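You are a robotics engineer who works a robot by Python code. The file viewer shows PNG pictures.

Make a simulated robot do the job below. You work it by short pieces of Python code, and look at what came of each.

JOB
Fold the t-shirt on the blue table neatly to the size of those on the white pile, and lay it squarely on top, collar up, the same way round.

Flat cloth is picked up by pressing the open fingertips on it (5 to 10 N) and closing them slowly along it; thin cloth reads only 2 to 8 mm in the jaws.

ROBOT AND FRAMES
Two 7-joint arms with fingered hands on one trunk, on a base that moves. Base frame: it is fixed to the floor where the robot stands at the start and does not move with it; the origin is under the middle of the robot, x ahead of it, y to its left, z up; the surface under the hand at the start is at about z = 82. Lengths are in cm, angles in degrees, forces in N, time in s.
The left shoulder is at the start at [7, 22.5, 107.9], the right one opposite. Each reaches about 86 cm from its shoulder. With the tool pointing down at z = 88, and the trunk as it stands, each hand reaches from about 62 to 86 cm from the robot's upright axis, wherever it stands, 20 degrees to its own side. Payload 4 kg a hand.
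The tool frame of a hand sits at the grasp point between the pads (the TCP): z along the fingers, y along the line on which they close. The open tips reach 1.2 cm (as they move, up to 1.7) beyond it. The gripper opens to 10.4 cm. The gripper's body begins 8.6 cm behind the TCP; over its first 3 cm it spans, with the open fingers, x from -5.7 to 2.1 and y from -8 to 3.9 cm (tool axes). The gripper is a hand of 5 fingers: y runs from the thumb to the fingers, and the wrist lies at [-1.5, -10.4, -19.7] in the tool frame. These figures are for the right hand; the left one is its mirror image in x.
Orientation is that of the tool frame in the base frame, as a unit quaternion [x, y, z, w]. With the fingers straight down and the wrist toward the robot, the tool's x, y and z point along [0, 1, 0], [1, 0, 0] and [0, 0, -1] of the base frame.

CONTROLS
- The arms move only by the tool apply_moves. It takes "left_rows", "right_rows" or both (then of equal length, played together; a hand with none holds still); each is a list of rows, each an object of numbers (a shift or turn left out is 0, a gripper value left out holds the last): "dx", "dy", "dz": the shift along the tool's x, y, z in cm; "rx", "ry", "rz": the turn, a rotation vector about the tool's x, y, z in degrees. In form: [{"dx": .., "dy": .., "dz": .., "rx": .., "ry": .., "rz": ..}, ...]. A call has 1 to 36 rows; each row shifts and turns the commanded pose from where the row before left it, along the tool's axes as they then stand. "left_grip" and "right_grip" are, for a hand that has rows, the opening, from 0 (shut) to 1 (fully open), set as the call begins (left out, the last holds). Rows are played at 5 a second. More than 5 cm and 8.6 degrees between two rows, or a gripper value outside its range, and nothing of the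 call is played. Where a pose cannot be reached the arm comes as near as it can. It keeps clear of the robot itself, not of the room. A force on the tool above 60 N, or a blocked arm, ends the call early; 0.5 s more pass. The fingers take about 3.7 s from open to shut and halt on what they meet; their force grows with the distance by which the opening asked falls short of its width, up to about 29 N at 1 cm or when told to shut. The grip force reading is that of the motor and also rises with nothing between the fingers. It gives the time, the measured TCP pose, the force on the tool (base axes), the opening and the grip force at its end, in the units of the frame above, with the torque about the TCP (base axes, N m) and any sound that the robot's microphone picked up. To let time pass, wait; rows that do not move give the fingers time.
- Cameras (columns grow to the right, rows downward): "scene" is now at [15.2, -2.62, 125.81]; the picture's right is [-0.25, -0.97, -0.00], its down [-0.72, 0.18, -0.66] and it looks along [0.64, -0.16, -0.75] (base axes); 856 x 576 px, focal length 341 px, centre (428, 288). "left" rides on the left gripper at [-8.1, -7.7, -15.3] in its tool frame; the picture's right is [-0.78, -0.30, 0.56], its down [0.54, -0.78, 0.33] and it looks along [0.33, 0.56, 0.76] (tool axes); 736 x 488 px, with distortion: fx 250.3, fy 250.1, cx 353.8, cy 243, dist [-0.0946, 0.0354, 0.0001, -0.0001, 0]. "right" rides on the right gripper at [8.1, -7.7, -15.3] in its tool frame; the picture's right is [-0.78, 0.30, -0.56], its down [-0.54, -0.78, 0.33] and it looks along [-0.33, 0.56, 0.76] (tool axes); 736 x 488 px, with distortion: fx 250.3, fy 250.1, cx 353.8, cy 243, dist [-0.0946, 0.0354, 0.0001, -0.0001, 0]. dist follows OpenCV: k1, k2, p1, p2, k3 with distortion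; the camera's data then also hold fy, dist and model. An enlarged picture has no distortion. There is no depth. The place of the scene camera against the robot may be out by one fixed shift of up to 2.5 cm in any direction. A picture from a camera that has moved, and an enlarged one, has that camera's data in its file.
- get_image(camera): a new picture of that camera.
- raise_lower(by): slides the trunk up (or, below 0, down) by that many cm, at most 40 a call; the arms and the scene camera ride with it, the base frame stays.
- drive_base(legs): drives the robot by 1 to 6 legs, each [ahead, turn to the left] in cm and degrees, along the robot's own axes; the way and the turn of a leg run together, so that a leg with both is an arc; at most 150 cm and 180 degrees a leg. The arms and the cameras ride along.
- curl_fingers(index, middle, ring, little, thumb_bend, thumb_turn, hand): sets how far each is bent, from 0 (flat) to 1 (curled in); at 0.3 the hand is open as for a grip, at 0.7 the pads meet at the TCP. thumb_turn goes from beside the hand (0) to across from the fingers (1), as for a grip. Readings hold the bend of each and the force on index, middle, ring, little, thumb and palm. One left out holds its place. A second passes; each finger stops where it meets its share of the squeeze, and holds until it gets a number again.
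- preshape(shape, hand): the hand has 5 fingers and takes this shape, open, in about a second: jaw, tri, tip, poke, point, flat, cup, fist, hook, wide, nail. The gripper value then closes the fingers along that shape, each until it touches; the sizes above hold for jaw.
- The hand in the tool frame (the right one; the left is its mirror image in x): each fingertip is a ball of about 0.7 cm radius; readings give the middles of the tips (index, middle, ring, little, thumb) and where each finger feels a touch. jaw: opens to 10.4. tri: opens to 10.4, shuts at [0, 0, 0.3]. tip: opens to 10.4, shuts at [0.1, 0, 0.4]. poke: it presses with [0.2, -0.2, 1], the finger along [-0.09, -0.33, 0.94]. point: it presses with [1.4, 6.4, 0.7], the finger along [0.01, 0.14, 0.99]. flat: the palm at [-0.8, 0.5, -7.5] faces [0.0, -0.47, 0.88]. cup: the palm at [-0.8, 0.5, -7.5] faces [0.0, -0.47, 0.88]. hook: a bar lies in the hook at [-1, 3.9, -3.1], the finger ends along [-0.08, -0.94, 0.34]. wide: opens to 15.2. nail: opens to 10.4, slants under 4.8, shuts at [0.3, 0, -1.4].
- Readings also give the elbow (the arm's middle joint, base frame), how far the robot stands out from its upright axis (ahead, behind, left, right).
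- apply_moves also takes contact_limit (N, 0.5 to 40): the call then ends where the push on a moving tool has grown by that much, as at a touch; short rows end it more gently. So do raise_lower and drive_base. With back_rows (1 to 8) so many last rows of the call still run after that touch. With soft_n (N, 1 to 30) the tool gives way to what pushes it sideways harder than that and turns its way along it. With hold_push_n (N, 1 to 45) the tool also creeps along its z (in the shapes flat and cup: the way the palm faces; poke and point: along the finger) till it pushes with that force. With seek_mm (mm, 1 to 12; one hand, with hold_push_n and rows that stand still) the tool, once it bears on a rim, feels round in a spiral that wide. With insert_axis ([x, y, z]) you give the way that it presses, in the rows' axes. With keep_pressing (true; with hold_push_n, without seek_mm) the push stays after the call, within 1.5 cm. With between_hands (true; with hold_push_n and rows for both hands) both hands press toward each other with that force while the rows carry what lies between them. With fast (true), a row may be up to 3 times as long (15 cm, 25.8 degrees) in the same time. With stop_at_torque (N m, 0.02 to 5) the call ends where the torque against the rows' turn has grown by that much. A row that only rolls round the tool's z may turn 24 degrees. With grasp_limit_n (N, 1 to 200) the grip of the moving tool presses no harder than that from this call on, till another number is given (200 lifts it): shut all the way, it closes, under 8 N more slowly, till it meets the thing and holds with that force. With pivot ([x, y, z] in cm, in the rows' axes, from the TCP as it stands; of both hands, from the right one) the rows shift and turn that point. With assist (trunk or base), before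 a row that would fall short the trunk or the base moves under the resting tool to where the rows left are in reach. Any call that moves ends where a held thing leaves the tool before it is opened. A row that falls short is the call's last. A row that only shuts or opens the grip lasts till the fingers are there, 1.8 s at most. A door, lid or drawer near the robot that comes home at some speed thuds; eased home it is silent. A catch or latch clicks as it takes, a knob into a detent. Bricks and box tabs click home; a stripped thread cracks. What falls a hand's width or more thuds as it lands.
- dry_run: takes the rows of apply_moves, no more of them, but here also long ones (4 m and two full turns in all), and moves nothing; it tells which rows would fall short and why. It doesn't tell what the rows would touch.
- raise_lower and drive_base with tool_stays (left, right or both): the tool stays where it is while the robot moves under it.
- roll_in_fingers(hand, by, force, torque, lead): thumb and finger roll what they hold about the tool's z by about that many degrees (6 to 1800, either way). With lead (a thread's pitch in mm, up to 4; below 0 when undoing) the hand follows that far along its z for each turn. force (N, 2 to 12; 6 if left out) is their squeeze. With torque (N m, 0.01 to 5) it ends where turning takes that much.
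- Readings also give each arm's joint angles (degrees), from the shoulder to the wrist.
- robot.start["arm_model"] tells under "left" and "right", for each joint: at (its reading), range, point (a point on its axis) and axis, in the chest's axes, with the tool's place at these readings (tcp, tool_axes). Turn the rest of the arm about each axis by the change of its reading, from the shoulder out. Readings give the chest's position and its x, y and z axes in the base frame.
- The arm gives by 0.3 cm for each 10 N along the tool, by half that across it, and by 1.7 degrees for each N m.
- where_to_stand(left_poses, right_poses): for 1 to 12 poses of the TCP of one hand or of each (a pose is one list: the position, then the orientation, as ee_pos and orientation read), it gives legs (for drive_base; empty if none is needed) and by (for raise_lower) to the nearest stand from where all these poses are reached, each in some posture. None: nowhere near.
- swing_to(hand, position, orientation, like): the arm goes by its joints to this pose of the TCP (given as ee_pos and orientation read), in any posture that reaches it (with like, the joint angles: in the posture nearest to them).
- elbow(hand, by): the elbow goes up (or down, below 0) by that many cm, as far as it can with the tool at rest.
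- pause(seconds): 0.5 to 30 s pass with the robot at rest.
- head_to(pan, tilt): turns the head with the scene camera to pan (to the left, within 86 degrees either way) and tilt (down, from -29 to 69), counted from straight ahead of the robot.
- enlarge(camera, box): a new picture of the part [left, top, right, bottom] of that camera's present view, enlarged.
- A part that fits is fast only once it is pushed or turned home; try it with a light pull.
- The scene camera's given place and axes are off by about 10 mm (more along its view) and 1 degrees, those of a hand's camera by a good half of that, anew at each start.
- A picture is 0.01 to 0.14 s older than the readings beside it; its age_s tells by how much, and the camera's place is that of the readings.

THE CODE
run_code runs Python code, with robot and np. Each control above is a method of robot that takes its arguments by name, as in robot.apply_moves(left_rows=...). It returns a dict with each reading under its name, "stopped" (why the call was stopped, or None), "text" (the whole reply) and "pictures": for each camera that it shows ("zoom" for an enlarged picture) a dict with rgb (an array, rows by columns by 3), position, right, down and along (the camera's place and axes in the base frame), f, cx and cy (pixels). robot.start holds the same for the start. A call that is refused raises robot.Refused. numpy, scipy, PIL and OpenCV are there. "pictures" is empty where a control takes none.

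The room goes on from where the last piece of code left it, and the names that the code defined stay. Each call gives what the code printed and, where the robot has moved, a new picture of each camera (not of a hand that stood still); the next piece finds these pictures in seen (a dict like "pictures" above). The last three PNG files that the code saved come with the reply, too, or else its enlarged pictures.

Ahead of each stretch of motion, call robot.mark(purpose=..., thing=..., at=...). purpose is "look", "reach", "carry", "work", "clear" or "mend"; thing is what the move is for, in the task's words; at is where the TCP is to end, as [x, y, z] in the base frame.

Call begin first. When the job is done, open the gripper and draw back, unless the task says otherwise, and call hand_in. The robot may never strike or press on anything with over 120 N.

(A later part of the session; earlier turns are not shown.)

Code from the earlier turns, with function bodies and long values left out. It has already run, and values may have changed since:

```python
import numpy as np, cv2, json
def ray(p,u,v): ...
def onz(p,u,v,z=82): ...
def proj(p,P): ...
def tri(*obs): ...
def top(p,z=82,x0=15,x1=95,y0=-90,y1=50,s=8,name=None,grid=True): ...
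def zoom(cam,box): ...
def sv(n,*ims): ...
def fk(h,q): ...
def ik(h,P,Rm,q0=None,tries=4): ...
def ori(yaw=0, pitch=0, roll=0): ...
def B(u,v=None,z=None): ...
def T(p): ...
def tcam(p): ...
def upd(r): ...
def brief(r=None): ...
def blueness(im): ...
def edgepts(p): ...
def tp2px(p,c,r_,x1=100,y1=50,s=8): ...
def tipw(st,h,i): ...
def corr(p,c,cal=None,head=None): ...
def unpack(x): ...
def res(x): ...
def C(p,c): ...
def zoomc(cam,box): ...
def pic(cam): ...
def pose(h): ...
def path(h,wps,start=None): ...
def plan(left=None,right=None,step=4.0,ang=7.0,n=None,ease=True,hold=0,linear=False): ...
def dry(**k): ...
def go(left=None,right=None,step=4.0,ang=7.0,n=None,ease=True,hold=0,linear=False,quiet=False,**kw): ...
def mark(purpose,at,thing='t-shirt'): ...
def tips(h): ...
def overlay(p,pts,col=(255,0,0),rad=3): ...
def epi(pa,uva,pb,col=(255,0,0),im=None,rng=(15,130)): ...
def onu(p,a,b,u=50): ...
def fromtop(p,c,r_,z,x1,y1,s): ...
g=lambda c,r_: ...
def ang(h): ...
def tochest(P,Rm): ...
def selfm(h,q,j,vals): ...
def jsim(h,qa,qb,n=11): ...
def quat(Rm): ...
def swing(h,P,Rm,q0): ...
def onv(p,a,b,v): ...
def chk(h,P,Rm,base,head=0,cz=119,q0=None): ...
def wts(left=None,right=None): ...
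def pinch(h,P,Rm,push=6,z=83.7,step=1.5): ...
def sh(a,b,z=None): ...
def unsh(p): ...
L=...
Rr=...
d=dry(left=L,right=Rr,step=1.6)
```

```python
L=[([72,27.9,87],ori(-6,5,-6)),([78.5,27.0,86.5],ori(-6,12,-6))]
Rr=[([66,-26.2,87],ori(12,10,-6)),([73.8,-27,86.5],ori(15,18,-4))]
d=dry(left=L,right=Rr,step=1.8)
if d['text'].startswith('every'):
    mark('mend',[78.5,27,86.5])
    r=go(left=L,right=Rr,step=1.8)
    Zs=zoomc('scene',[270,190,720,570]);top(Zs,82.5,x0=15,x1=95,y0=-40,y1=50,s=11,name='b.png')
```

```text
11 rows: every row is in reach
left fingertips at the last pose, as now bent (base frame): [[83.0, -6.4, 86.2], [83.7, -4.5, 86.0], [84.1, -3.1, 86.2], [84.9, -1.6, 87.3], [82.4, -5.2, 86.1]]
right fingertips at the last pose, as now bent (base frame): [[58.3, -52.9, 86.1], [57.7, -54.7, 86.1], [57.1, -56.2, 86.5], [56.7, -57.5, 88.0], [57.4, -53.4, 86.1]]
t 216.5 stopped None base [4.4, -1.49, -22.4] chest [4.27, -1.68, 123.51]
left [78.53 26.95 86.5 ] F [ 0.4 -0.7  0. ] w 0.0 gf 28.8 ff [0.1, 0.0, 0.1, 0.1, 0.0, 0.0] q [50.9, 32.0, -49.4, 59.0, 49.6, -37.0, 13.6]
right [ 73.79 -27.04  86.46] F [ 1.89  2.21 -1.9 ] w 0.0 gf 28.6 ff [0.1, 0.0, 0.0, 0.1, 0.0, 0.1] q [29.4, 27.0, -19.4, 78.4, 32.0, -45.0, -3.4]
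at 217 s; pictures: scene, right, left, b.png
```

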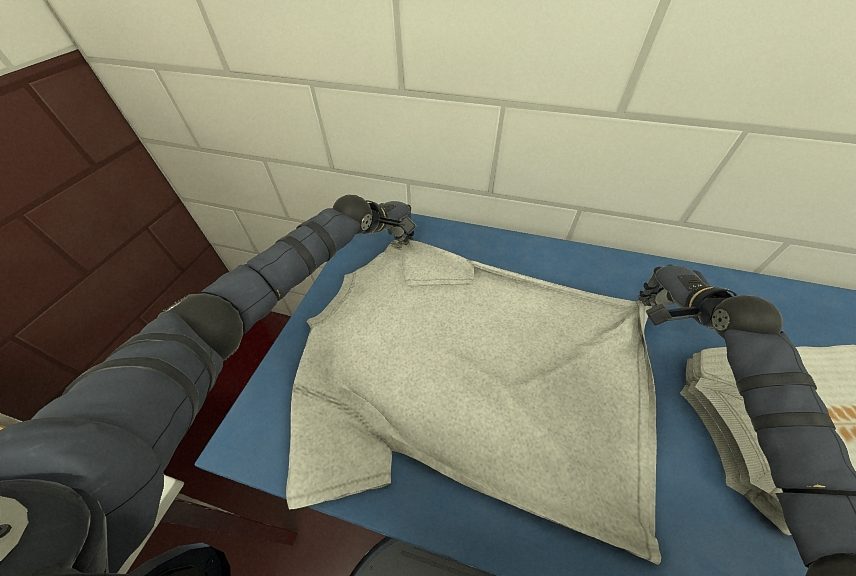

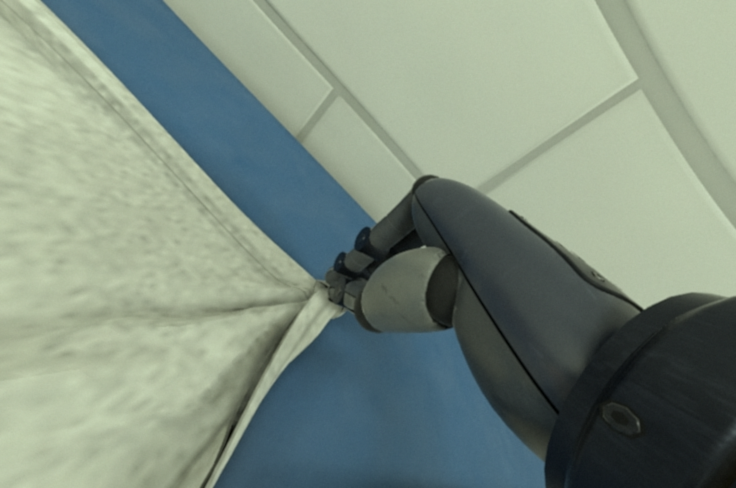

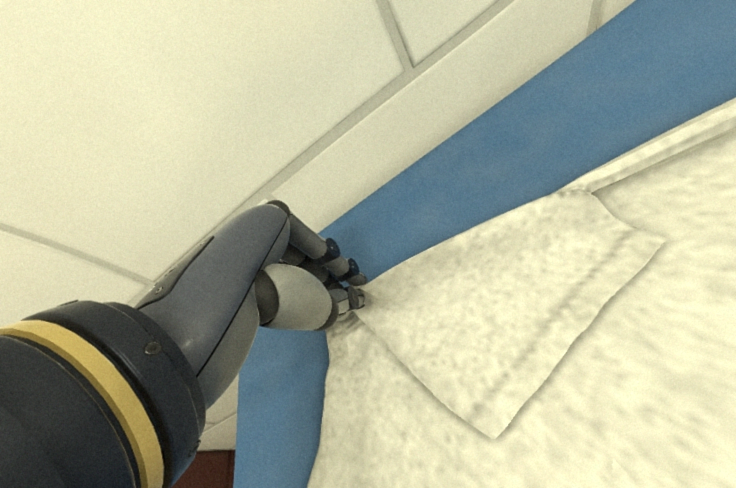

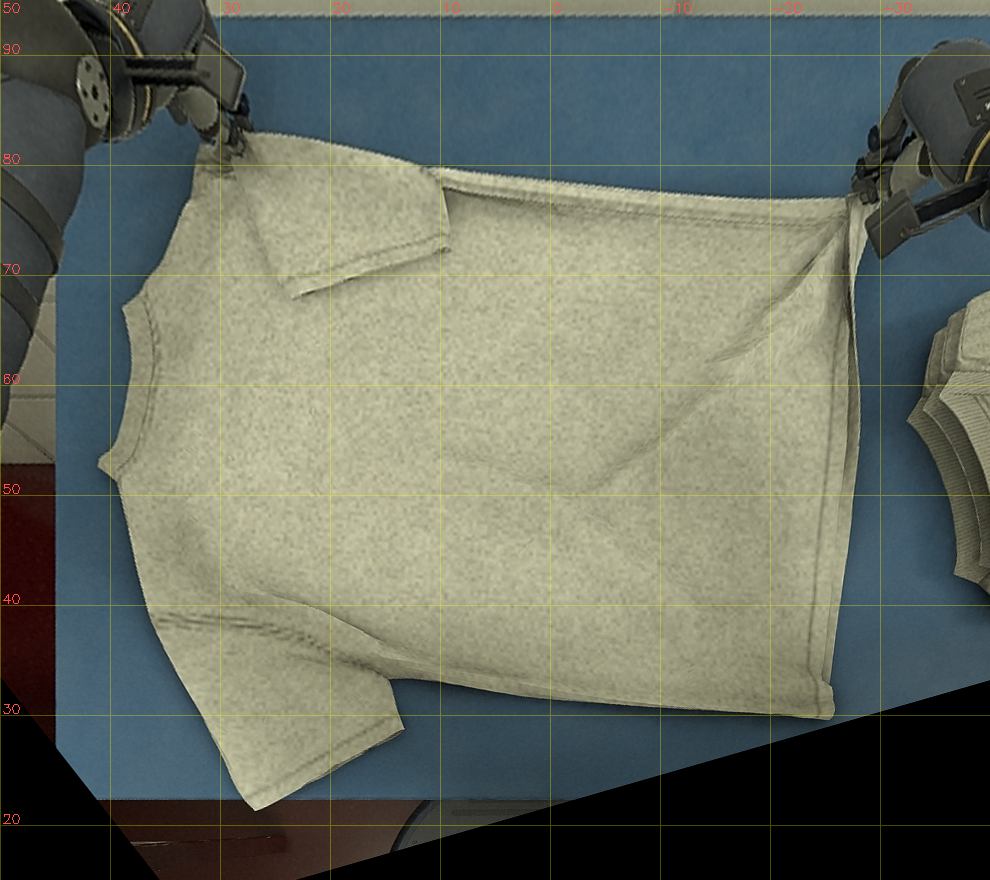

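```python
def arc(c,rad,angs,v0,u0,oris):
    out=[]
    for a_,o_ in zip(angs,oris):
        u=c[0]+rad*np.cos(np.radians(a_));out.append(([u,v0-(u-u0)*0.1,c[1]+rad*np.sin(np.radians(a_))],o_))
    return out
an=[60,90,120,142,160]
L=arc((72.2,83),7.8,an,27.3,78.5,[ori(-6,p,-6) for p in (14,16,18,20,20)])
Rr=arc((66.8,83),8.6,an,-27.0,73.8,[ori(y,p,-6) for y,p in ((12,20),(8,24),(4,28),(0,30),(-3,30))])
for a_,b_ in zip(L,Rr):print(np.array(a_[0]),np.array(b_[0]))
d=dry(left=L,right=Rr,step=1.4)
if d['text'].startswith('every'):
    mark('work',L[-1][0])
    r=go(left=L,right=Rr,step=1.4)
    Zs=zoomc('scene',[270,190,720,570]);sv('a.png',Zs);top(Zs,83,x0=15,x1=95,y0=-40,y1=50,s=11,name='b.png')
```

```text
[76.1  27.54 89.75] [ 71.1  -26.73  90.45]
[72.2  27.93 90.8 ] [ 66.8 -26.3  91.6]
[68.3  28.32 89.75] [ 62.5  -25.87  90.45]
[66.05 28.54 87.8 ] [ 60.02 -25.62  88.29]
[64.87 28.66 85.67] [ 58.72 -25.49  85.94]
17 rows: every row is in reach
left fingertips at the last pose, as now bent (base frame): [[71.1, 0.5, 85.6], [71.8, 2.3, 85.3], [72.2, 3.8, 85.5], [72.8, 5.3, 86.5], [70.5, 1.6, 85.3]]
right fingertips at the last pose, as now bent (base frame): [[45.2, -46.0, 85.7], [44.1, -47.4, 85.7], [42.9, -48.6, 86.0], [41.9, -49.6, 87.5], [44.2, -46.1, 85.5]]
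t 221.0 stopped None base [4.4, -1.49, -22.4] chest [4.24, -1.67, 123.57]
left [64.79 28.72 85.82] F [ 1.91 -0.93  1.1 ] w 0.0 gf 29.6 ff [0.0, 0.1, 0.0, 0.1, 0.0, 0.0] q [23.4, 51.3, -39.9, 97.3, 25.2, -33.1, 41.3]
right [ 58.71 -25.42  85.96] F [0.92 0.39 1.1 ] w 0.0 gf 28.9 ff [0.0, 0.1, 0.1, 0.0, 0.0, 0.0] q [-6.6, 13.1, -6.3, 114.2, -14.8, -43.1, 23.3]
at 221 s; pictures: scene, right, left, a.png, b.png
```

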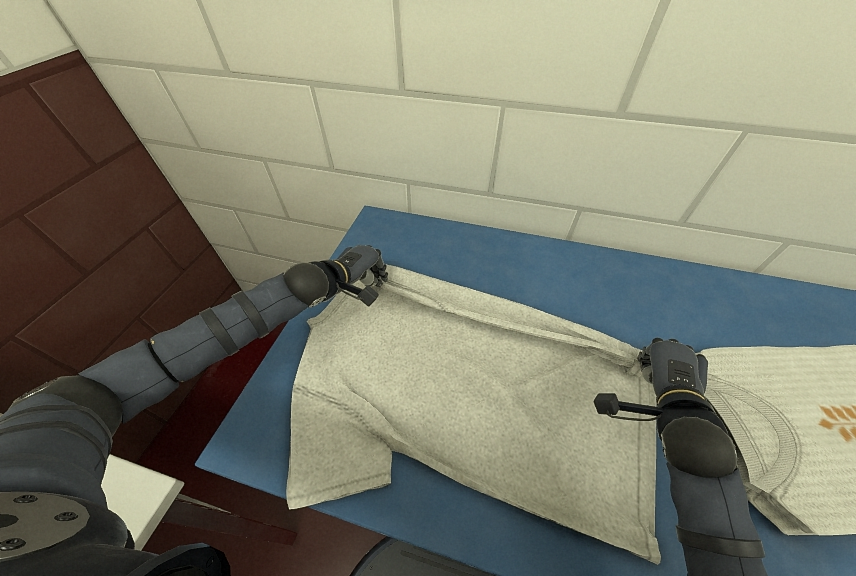

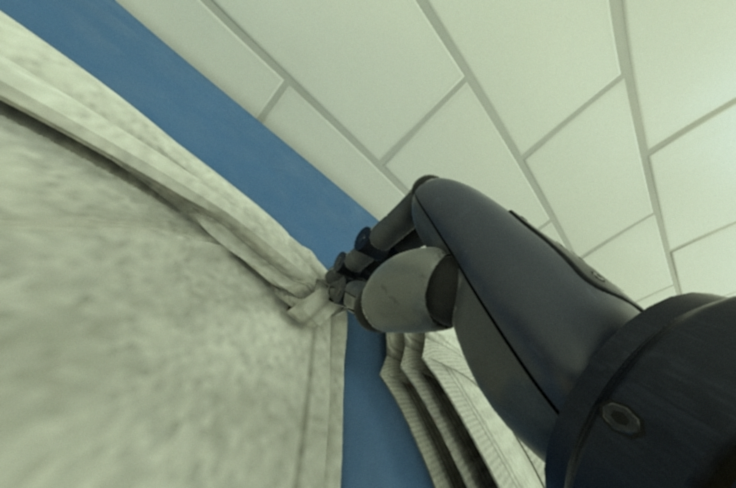

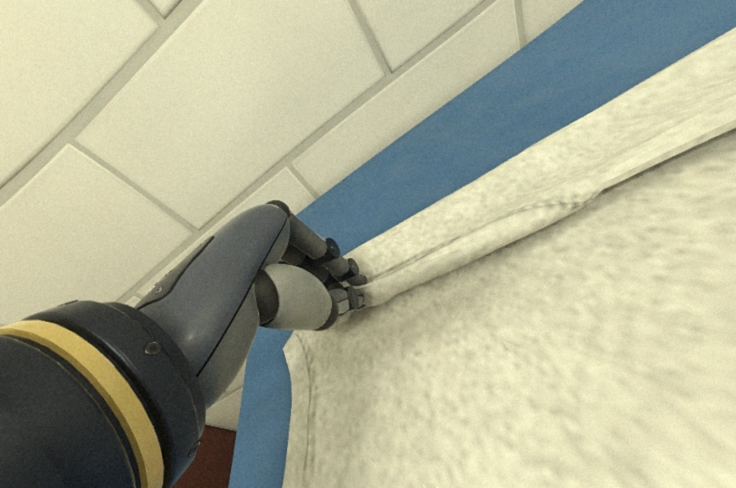

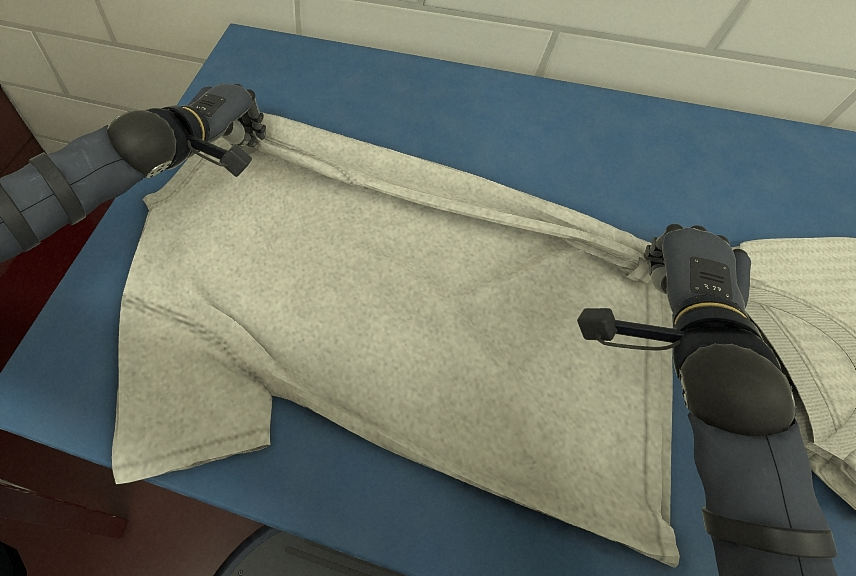

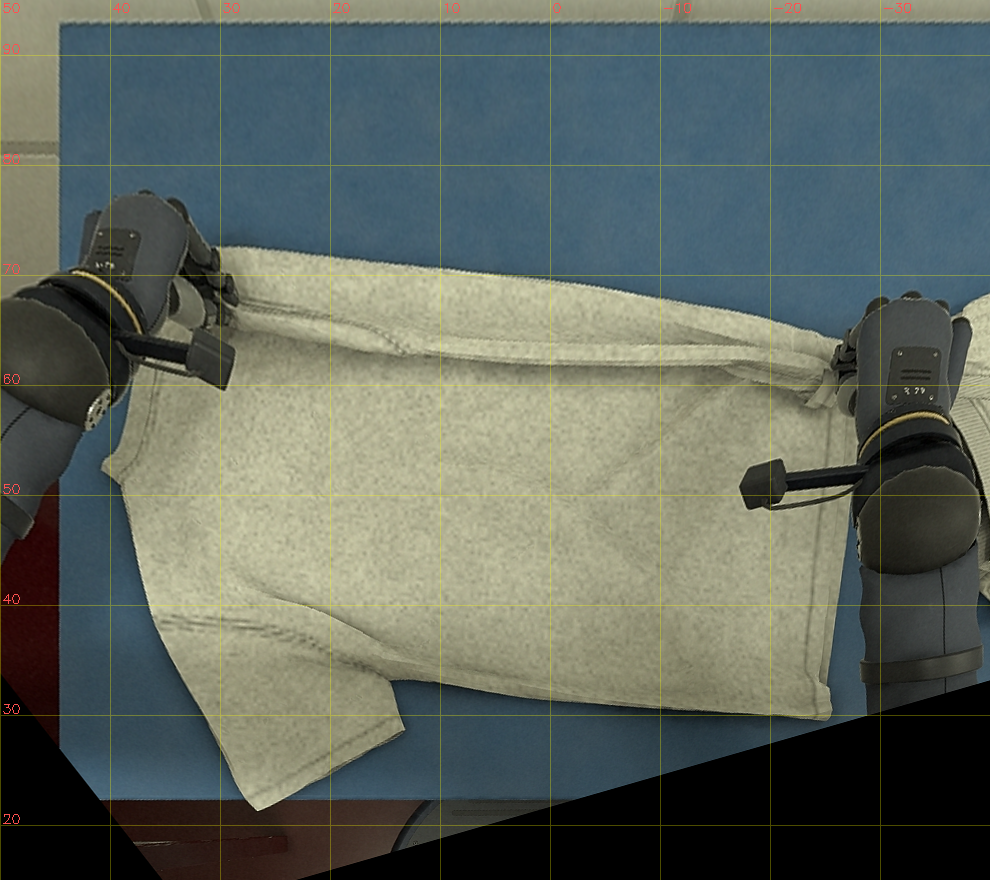

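```python
sv('a.png',zoomc('right',[180,190,400,400]),zoomc('scene',[560,300,680,400]));sv('b.png',zoomc('left',[300,160,640,400]),zoomc('scene',[340,240,500,340]))
```

```text
at 221 s; pictures: a.png, b.png
```

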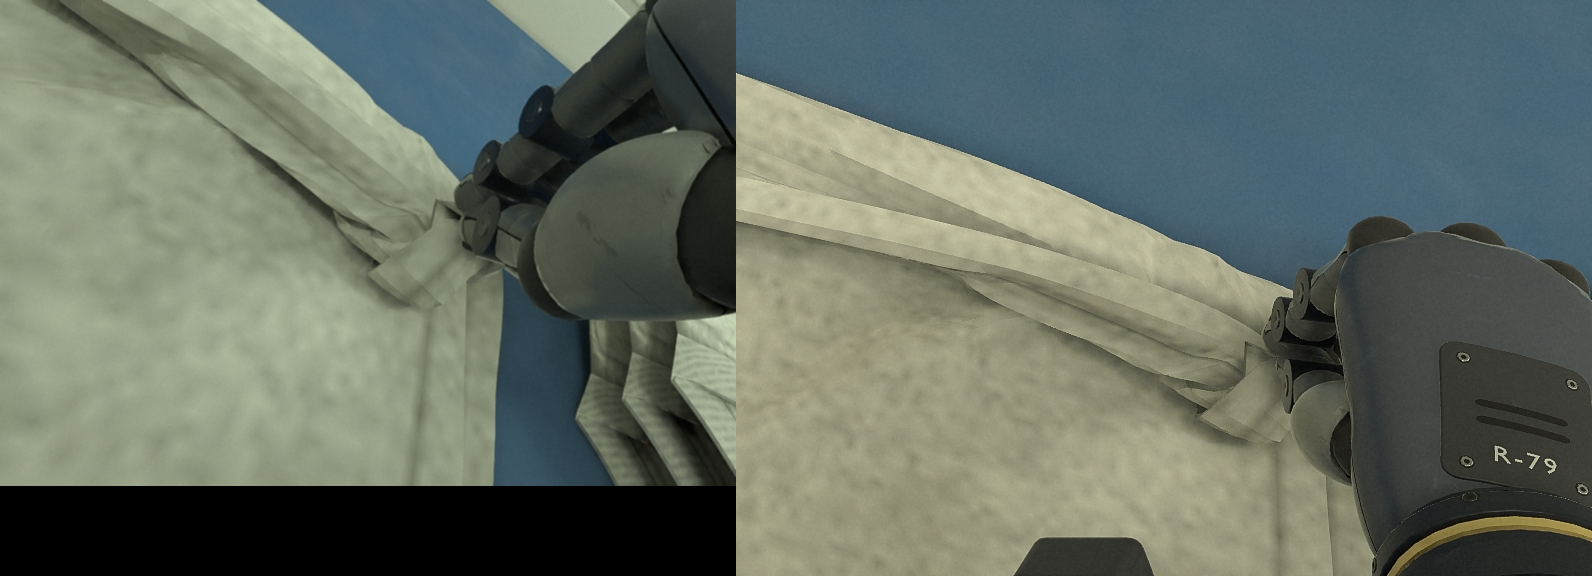

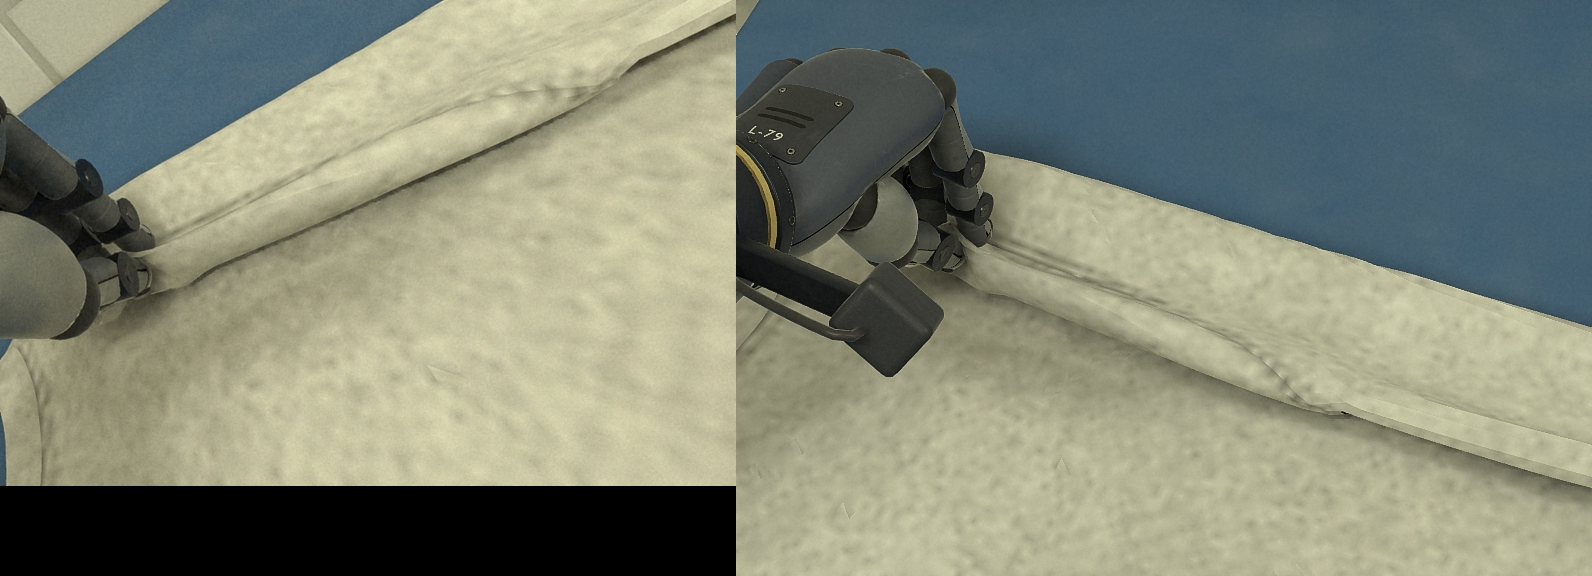

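```python
L=[([68.5,28.3,90],ori(-6,16,-6)),([74,27.7,89.5],ori(-6,10,-5)),([79,27,84.6],ori(-6,4,-3))]
Rr=[([63,-25.9,90],ori(6,26,-5)),([69.5,-26.6,89.5],ori(15,20,-3)),([75.5,-27.3,84.6],ori(25,12,0))]
d=dry(left=L,right=Rr,step=2)
if d['text'].startswith('every'):
    mark('mend',[79,27,84.6])
    r=go(left=L,right=Rr,step=2)
    r=upd(robot.apply_moves(left_rows=[{'dx':0}]*2,right_rows=[{'dx':0}]*2,left_grip=0.33,right_grip=0.5))
    r=go(left=[([79,27.5,89],None),([69,25,91],ori(-10,4,2))],right=[([76,-27.5,89],None),([74,-26.5,91],ori(5,4,-4))],step=2.5)
    Zs=zoomc('scene',[270,190,720,570]);top(Zs,82.5,x0=15,x1=95,y0=-40,y1=50,s=11,name='a.png')
    Zl=zoomc('left',[330,230,570,440]);Zr=zoomc('right',[180,220,420,440]);sv('b.png',Zl,Zr)
```

```text
13 rows: every row is in reach
left fingertips at the last pose, as now bent (base frame): [[83.4, -6.6, 84.2], [84.1, -4.7, 84.0], [84.5, -3.3, 84.4], [85.4, -2.0, 85.6], [82.8, -5.4, 84.2]]
right fingertips at the last pose, as now bent (base frame): [[59.6, -53.7, 84.2], [59.4, -55.5, 84.1], [59.1, -57.1, 84.5], [59.1, -58.6, 85.9], [58.8, -54.3, 84.2]]
t 224.3 stopped None base [4.4, -1.49, -22.4] chest [4.21, -1.68, 123.65]
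left [79.   26.9  84.61] F [ 0.84 -0.19 -0.2 ] w 0.0 gf 29.1 ff [0.0, 0.1, 0.0, 0.0, 0.0, 0.1] q [56.1, 26.2, -52.3, 47.8, 50.9, -42.8, 9.4]
right [ 75.5  -27.23  84.64] F [0.43 1.05 0.6 ] w 0.0 gf 29.0 ff [0.0, 0.0, 0.0, 0.0, 0.1, 0.0] q [40.1, 28.0, -26.0, 60.7, 56.6, -46.2, -26.4]
t 227.8 stopped None base [4.4, -1.49, -22.4] chest [4.23, -1.69, 123.64]
left [68.99 25.08 91.06] F [ 1.41  0.27 -0.5 ] w 3.5 gf 0.0 ff [0.0, 0.0, 0.1, 0.0, 0.0, 0.1] q [49.4, 43.3, -53.3, 89.3, 41.0, -59.3, 29.2]
right [ 73.92 -26.53  90.99] F [ 2.97 -1.14  1.2 ] w 5.24 gf 0.0 ff [0.1, 0.1, 0.1, 0.1, 0.1, 0.0] q [42.8, 27.3, -28.9, 77.0, 26.6, -67.1, 14.4]
at 228 s; pictures: scene, right, left, a.png, b.png
```

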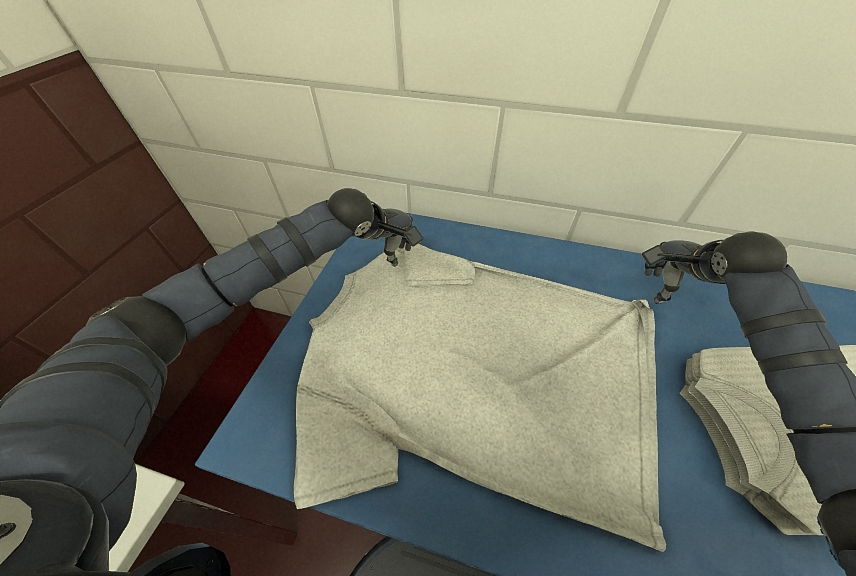

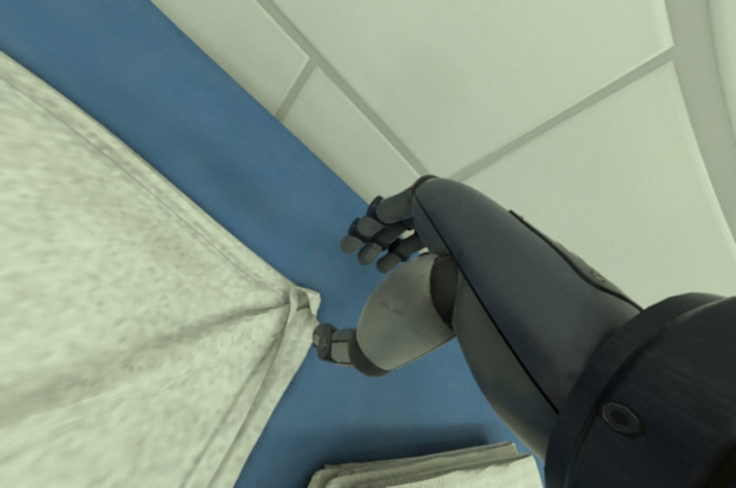

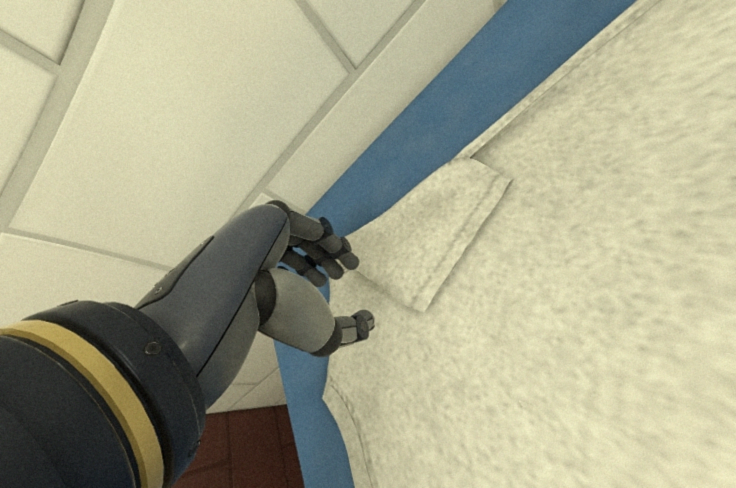

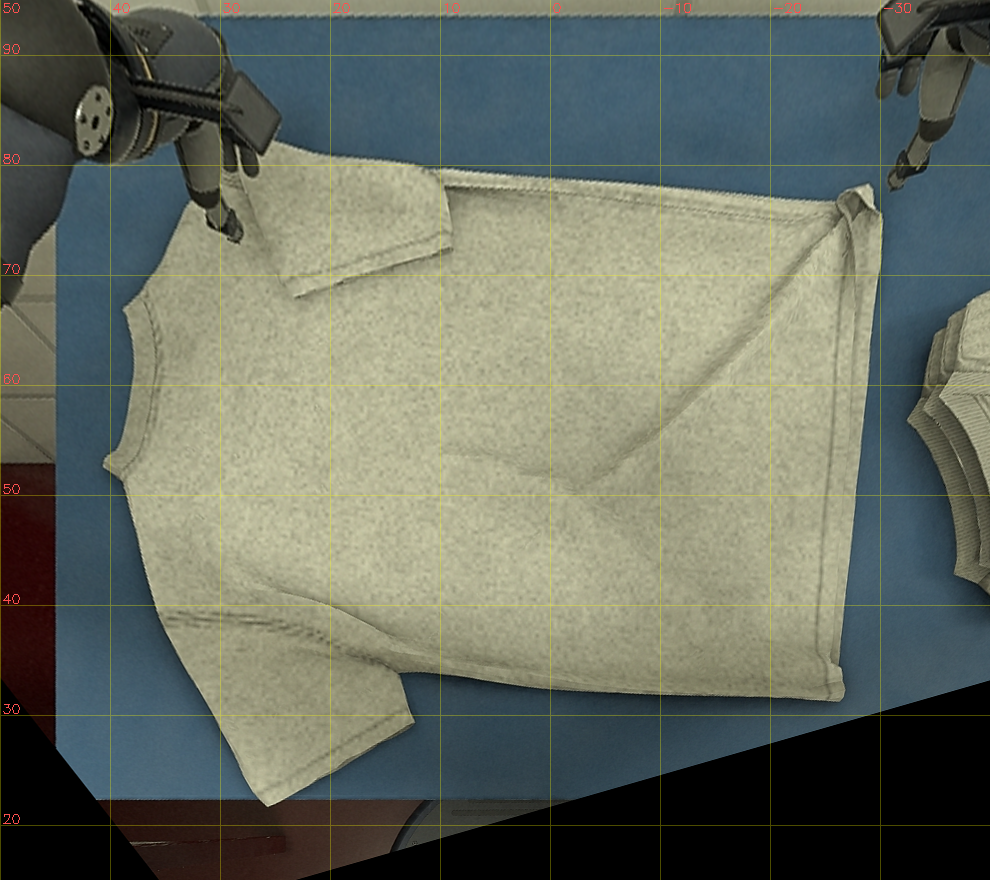

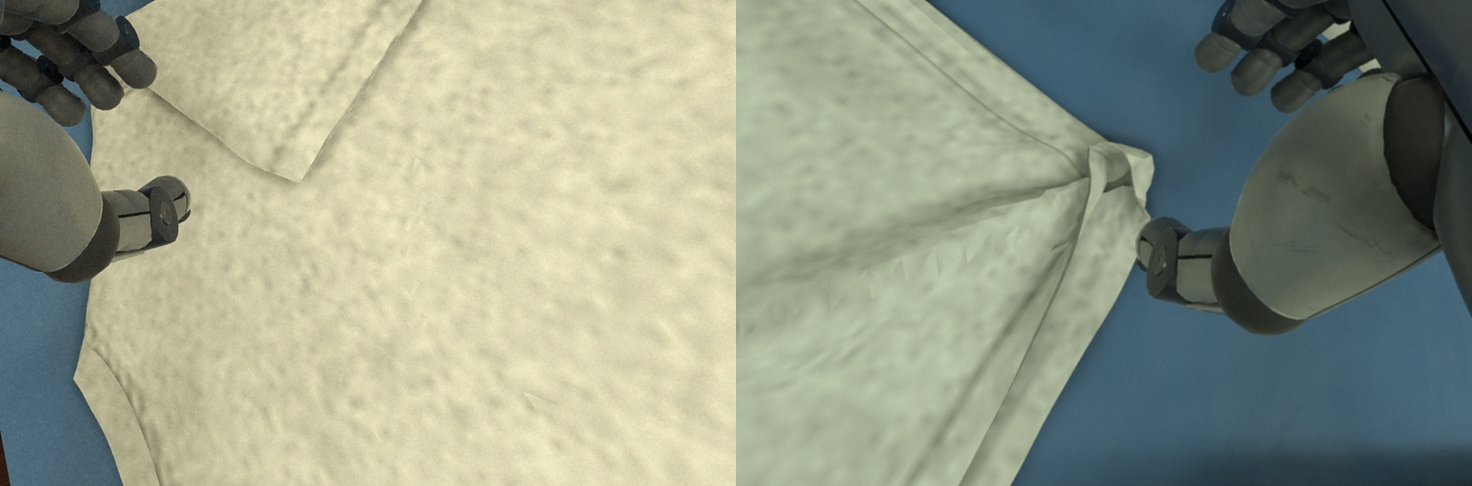

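```python
Zs2=zoomc('scene',[385,240,485,310]);sv('a.png',Zs2)
O=np.array([54.6,-28.5]);aa=np.array([np.sin(np.radians(4.4)),np.cos(np.radians(4.4))]);bb=np.array([aa[1],-aa[0]])
for zz in (82.6,83,83.4): print(zz,onz(Zl,300,182,zz),proj(Zs2,onz(Zl,300,182,zz)))
for y in (-115,-100,65):
    dry(left=[([69.3,22.3,86],ori(y,0,8)),([69.3,22.3,83.6],None),([55,23.3,86],None)],step=3)
```

```text
82.6 [67.42 23.34 82.6 ] [[197.5  387.34]]
83 [67.27 23.24 83.  ] [[198.35 382.85]]
83.4 [67.12 23.14 83.4 ] [[199.2  378.31]]
23 rows: left hand would fall short: row 17 (row 17: the arm is stretched; short by 2.4 cm and 2.0 degrees; another posture of the arm reaches the last pose; with assist the robot looks for a place from which the rows are in reach)
left fingertips at the last pose, as now bent (base frame): [[57.6, -1.1, 85.6], [58.7, -2.3, 85.8], [59.7, -3.6, 86.4], [60.5, -4.7, 87.8], [61.6, 1.8, 85.7]]
21 rows: every row is in reach
left fingertips at the last pose, as now bent (base frame): [[57.9, -1.6, 85.5], [59.4, -2.5, 85.8], [60.7, -3.5, 86.4], [61.7, -4.3, 87.8], [61.1, 2.2, 85.7]]
19 rows: every row is in reach
left fingertips at the last pose, as now bent (base frame): [[61.9, 1.4, 85.5], [60.7, 2.6, 85.8], [59.7, 3.9, 86.4], [59.0, 5.0, 87.8], [57.8, -1.5, 85.7]]
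at 228 s; pictures: scene, a.png
```

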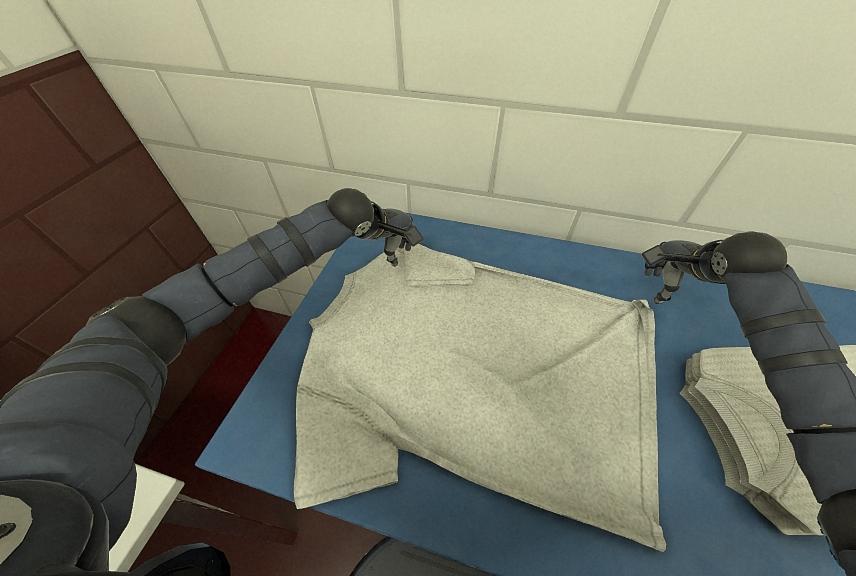

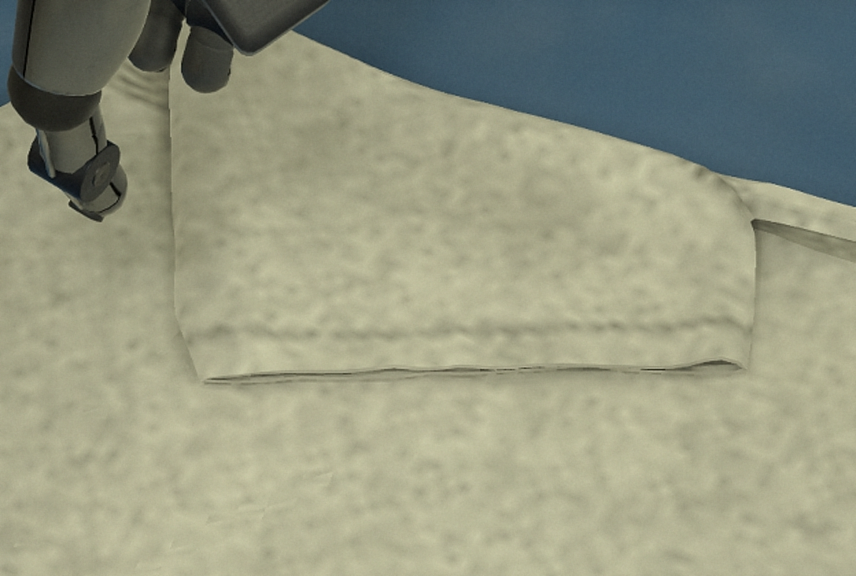

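```python
L=[([69.5,22.8,85],ori(-100,0,8))];Rr=[([76.3,-24.6,86],ori(-4,-2,-8))]
d=dry(left=L,right=Rr,step=2.5,ang=8)
if d['text'].startswith('every'):
    mark('reach',[69.5,22.8,83.6])
    r=go(left=L,right=Rr,step=2.5,ang=8,left_grip=0.41,right_grip=0.33)
    Zl=zoomc('left',[280,200,480,400]);Zr=zoomc('right',[230,200,430,400])
    sv('a.png',overlay(Zl,np.c_[tips('left')[:,:2],np.full(5,82.7)]),overlay(Zr,np.c_[tips('right')[:,:2],np.full(5,82.3)]));print(tips('left'))
```

```text
14 rows: every row is in reach
left fingertips at the last pose, as now bent (base frame): [[71.1, -7.7, 84.5], [72.5, -8.6, 84.8], [73.8, -9.5, 85.4], [74.8, -10.4, 86.8], [74.2, -3.9, 84.7]]
right fingertips at the last pose, as now bent (base frame): [[64.1, -53.3, 85.4], [63.3, -54.8, 85.6], [62.7, -56.2, 86.2], [62.2, -57.5, 87.6], [57.8, -50.8, 85.8]]
t 231.1 stopped None base [4.4, -1.49, -22.4] chest [4.26, -1.7, 123.63]
left [69.43 22.71 84.97] F [ 2.06 -0.    0.5 ] w 4.1 gf 0.0 ff [0.0, 0.0, 0.1, 0.1, 0.0, 0.0] q [62.9, 22.6, -54.5, 32.6, 95.3, -80.3, -104.8]
right [ 76.39 -24.59  85.9 ] F [2.21 0.17 1.7 ] w 3.38 gf 0.1 ff [0.1, 0.0, 0.0, 0.0, 0.0, 0.0] q [49.0, 17.2, -33.5, 58.5, 15.7, -66.8, 21.5]
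[[68.48 19.95 84.5 ]
 [70.1  19.81 84.69]
 [71.64 19.33 85.36]
 [72.9  18.94 86.81]
 [69.96 25.6  84.66]]
at 231 s; pictures: scene, right, left, a.png
```

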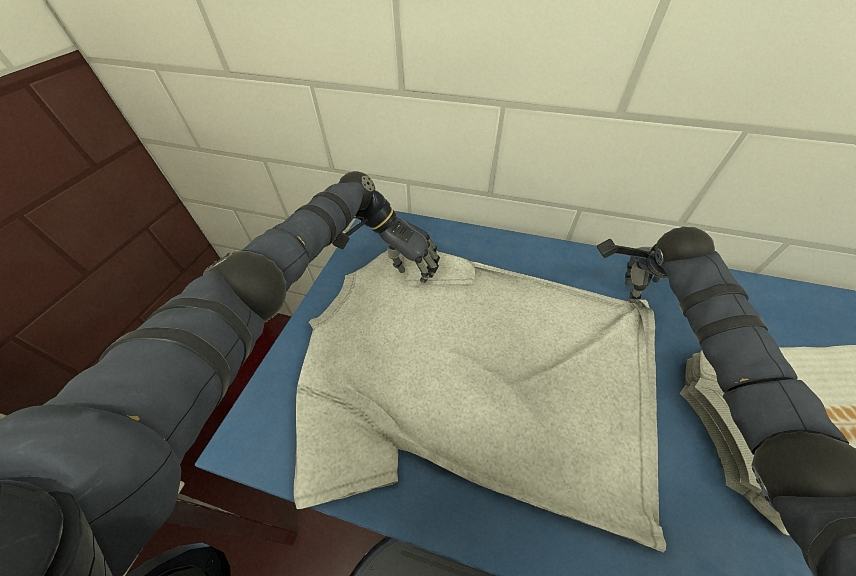

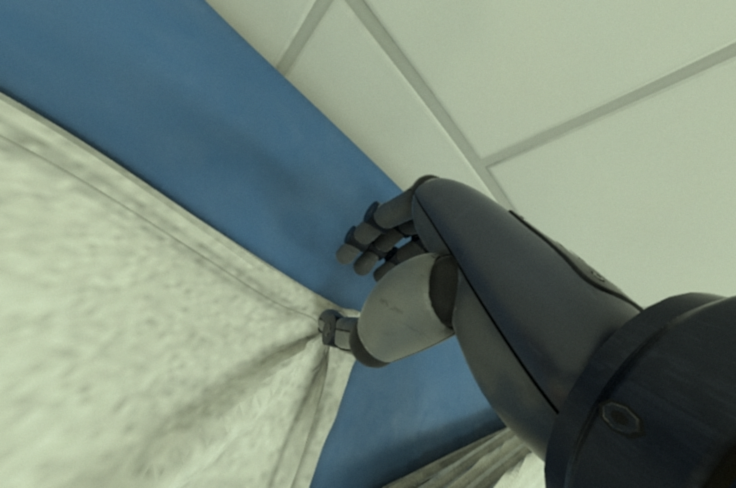

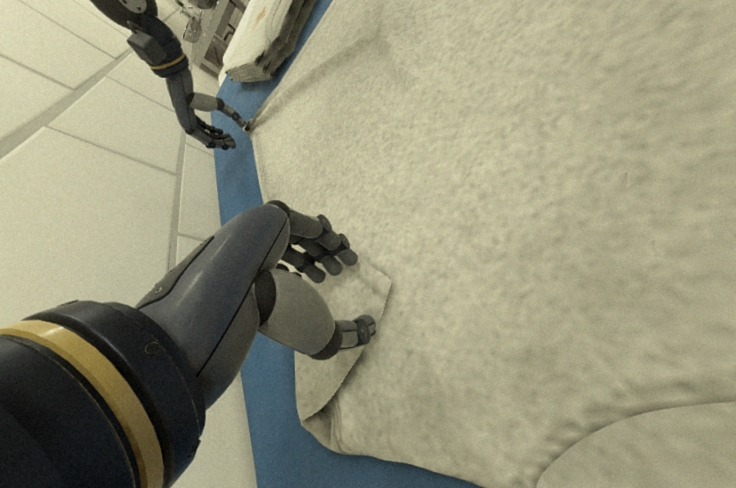

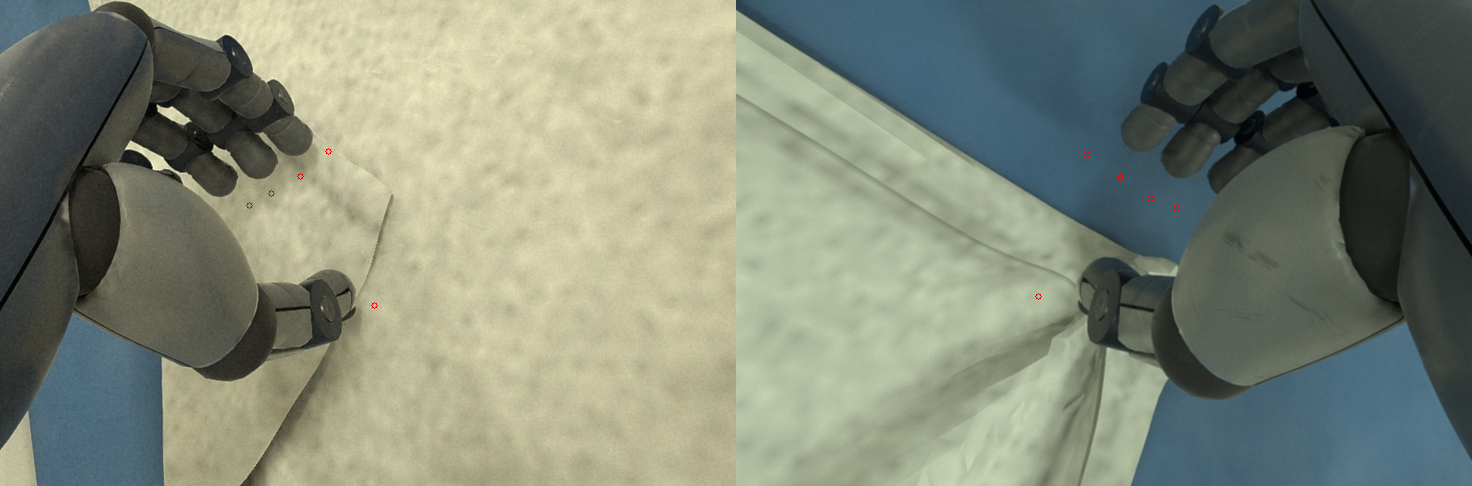

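```python
r=go(left=[([69.5,23.0,83.62],ori(-100,4,7))],right=[([75.9,-24.8,83.8],None)],step=0.8,ease=False);print(tips('left'))
r=upd(robot.apply_moves(left_rows=[{'dx':0}]*3,left_grip=0.0));brief(r);print(r['left_fingertips'])
sv('a.png',zoomc('left',[280,200,480,400]),zoomc('scene',[370,230,490,310]))
```

```text
t 232.2 stopped None base [4.4, -1.49, -22.4] chest [4.23, -1.75, 123.63]
left [69.52 22.97 83.66] F [ 2.07 -0.54 -0.5 ] w 4.14 gf 0.1 ff [0.0, 0.0, 0.0, 0.0, 0.1, 0.1] q [66.5, 15.9, -52.8, 13.7, 97.0, -83.2, -115.9]
right [ 75.91 -24.88  83.85] F [1.18 1.58 0.7 ] w 3.38 gf 0.1 ff [0.0, 0.0, 0.0, 0.0, 0.0, 0.0] q [47.2, 17.3, -33.5, 57.7, 15.1, -64.3, 21.9]
[[68.55 20.19 83.38]
 [70.17 20.05 83.54]
 [71.73 19.6  84.19]
 [73.03 19.3  85.63]
 [70.04 25.83 83.17]]
t 234.8 stopped None base [4.4, -1.49, -22.3] chest [4.19, -1.7, 123.64]
left [69.56 23.   83.8 ] F [ 1.32 -0.31  2.7 ] w 0.0 gf 29.1 ff [0.0, 0.1, 0.0, 0.0, 0.0, 0.1] q [66.5, 16.0, -52.8, 13.9, 97.0, -83.2, -115.7]
right [ 75.88 -24.85  83.9 ] F [1.39 1.34 0.8 ] w 3.38 gf 0.0 ff [0.1, 0.1, 0.0, 0.0, 0.0, 0.1] q [47.2, 17.3, -33.5, 57.7, 15.2, -64.3, 21.9]
[[-0.53, 0.27, 0.45], [0.73, 0.56, 0.56], [2.81, -0.05, 0.07], [4.28, 0.26, -1.21], [-0.12, -1.12, 0.4]]
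at 235 s; pictures: scene, right, left, a.png
```

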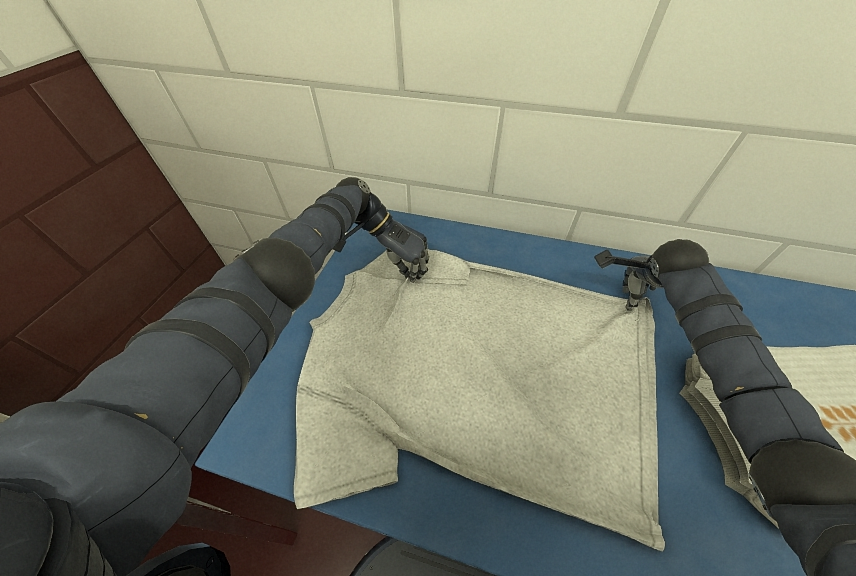

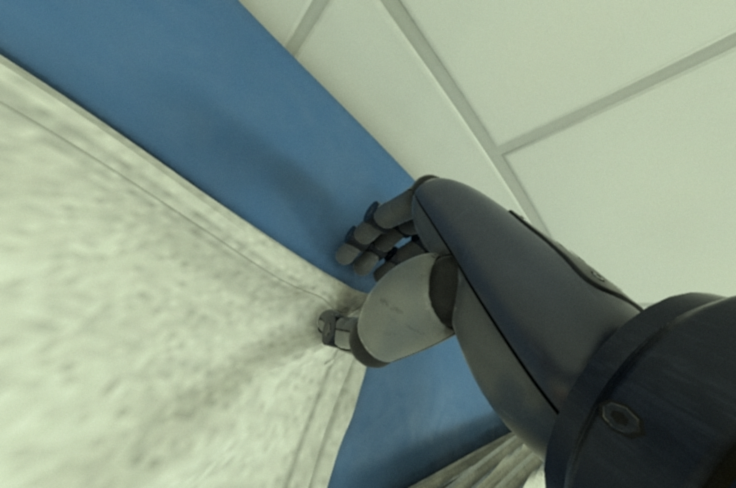

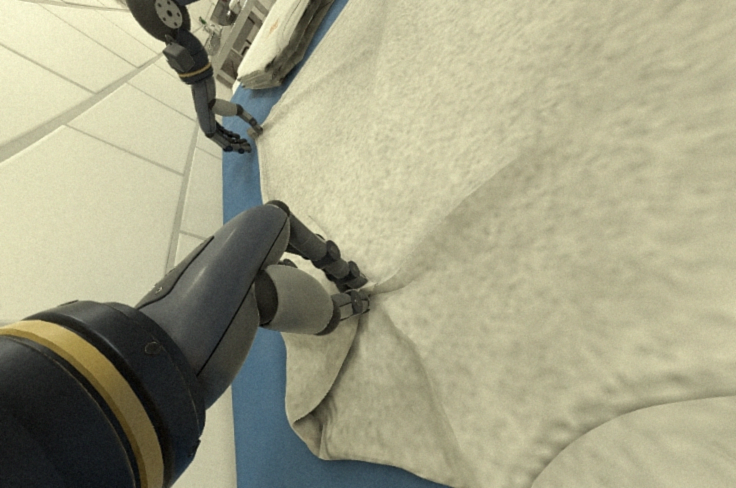

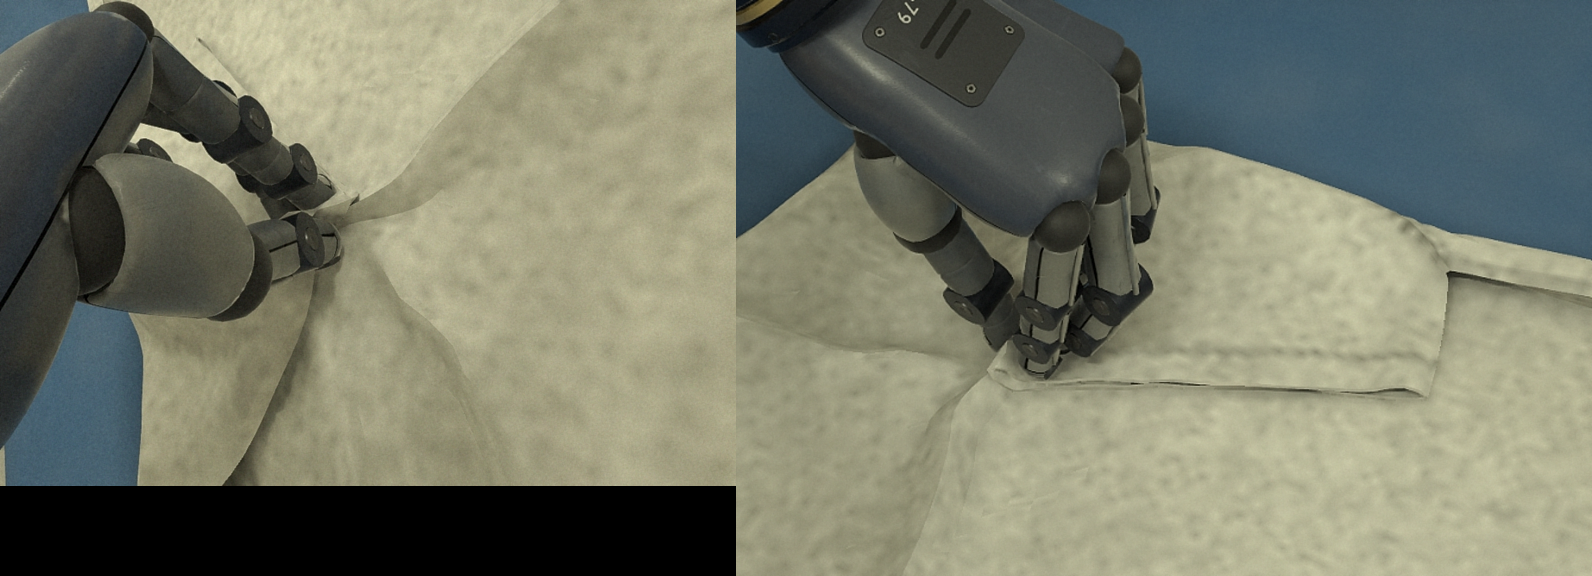

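```python
r=go(left=[[69.3,23.0,86.8]],step=1.2,ease=False)
sv('a.png',zoomc('left',[280,200,480,400]),zoomc('scene',[370,230,490,310]))
```

```text
t 236.0 stopped None base [4.4, -1.49, -22.4] chest [4.25, -1.68, 123.63]
left [69.3  23.06 86.61] F [ 1.94 -0.49 -2.3 ] w 0.0 gf 29.2 ff [0.0, 0.0, 0.0, 0.0, 0.1, 0.0] q [64.1, 22.4, -52.0, 29.7, 96.7, -84.0, -106.0]
right [ 75.87 -24.76  83.86] F [1.98 2.78 0.5 ] w 3.38 gf 0.1 ff [0.0, 0.1, 0.0, 0.0, 0.0, 0.0] q [47.2, 17.2, -33.5, 57.8, 15.1, -64.4, 21.9]
at 236 s; pictures: scene, left, a.png
```

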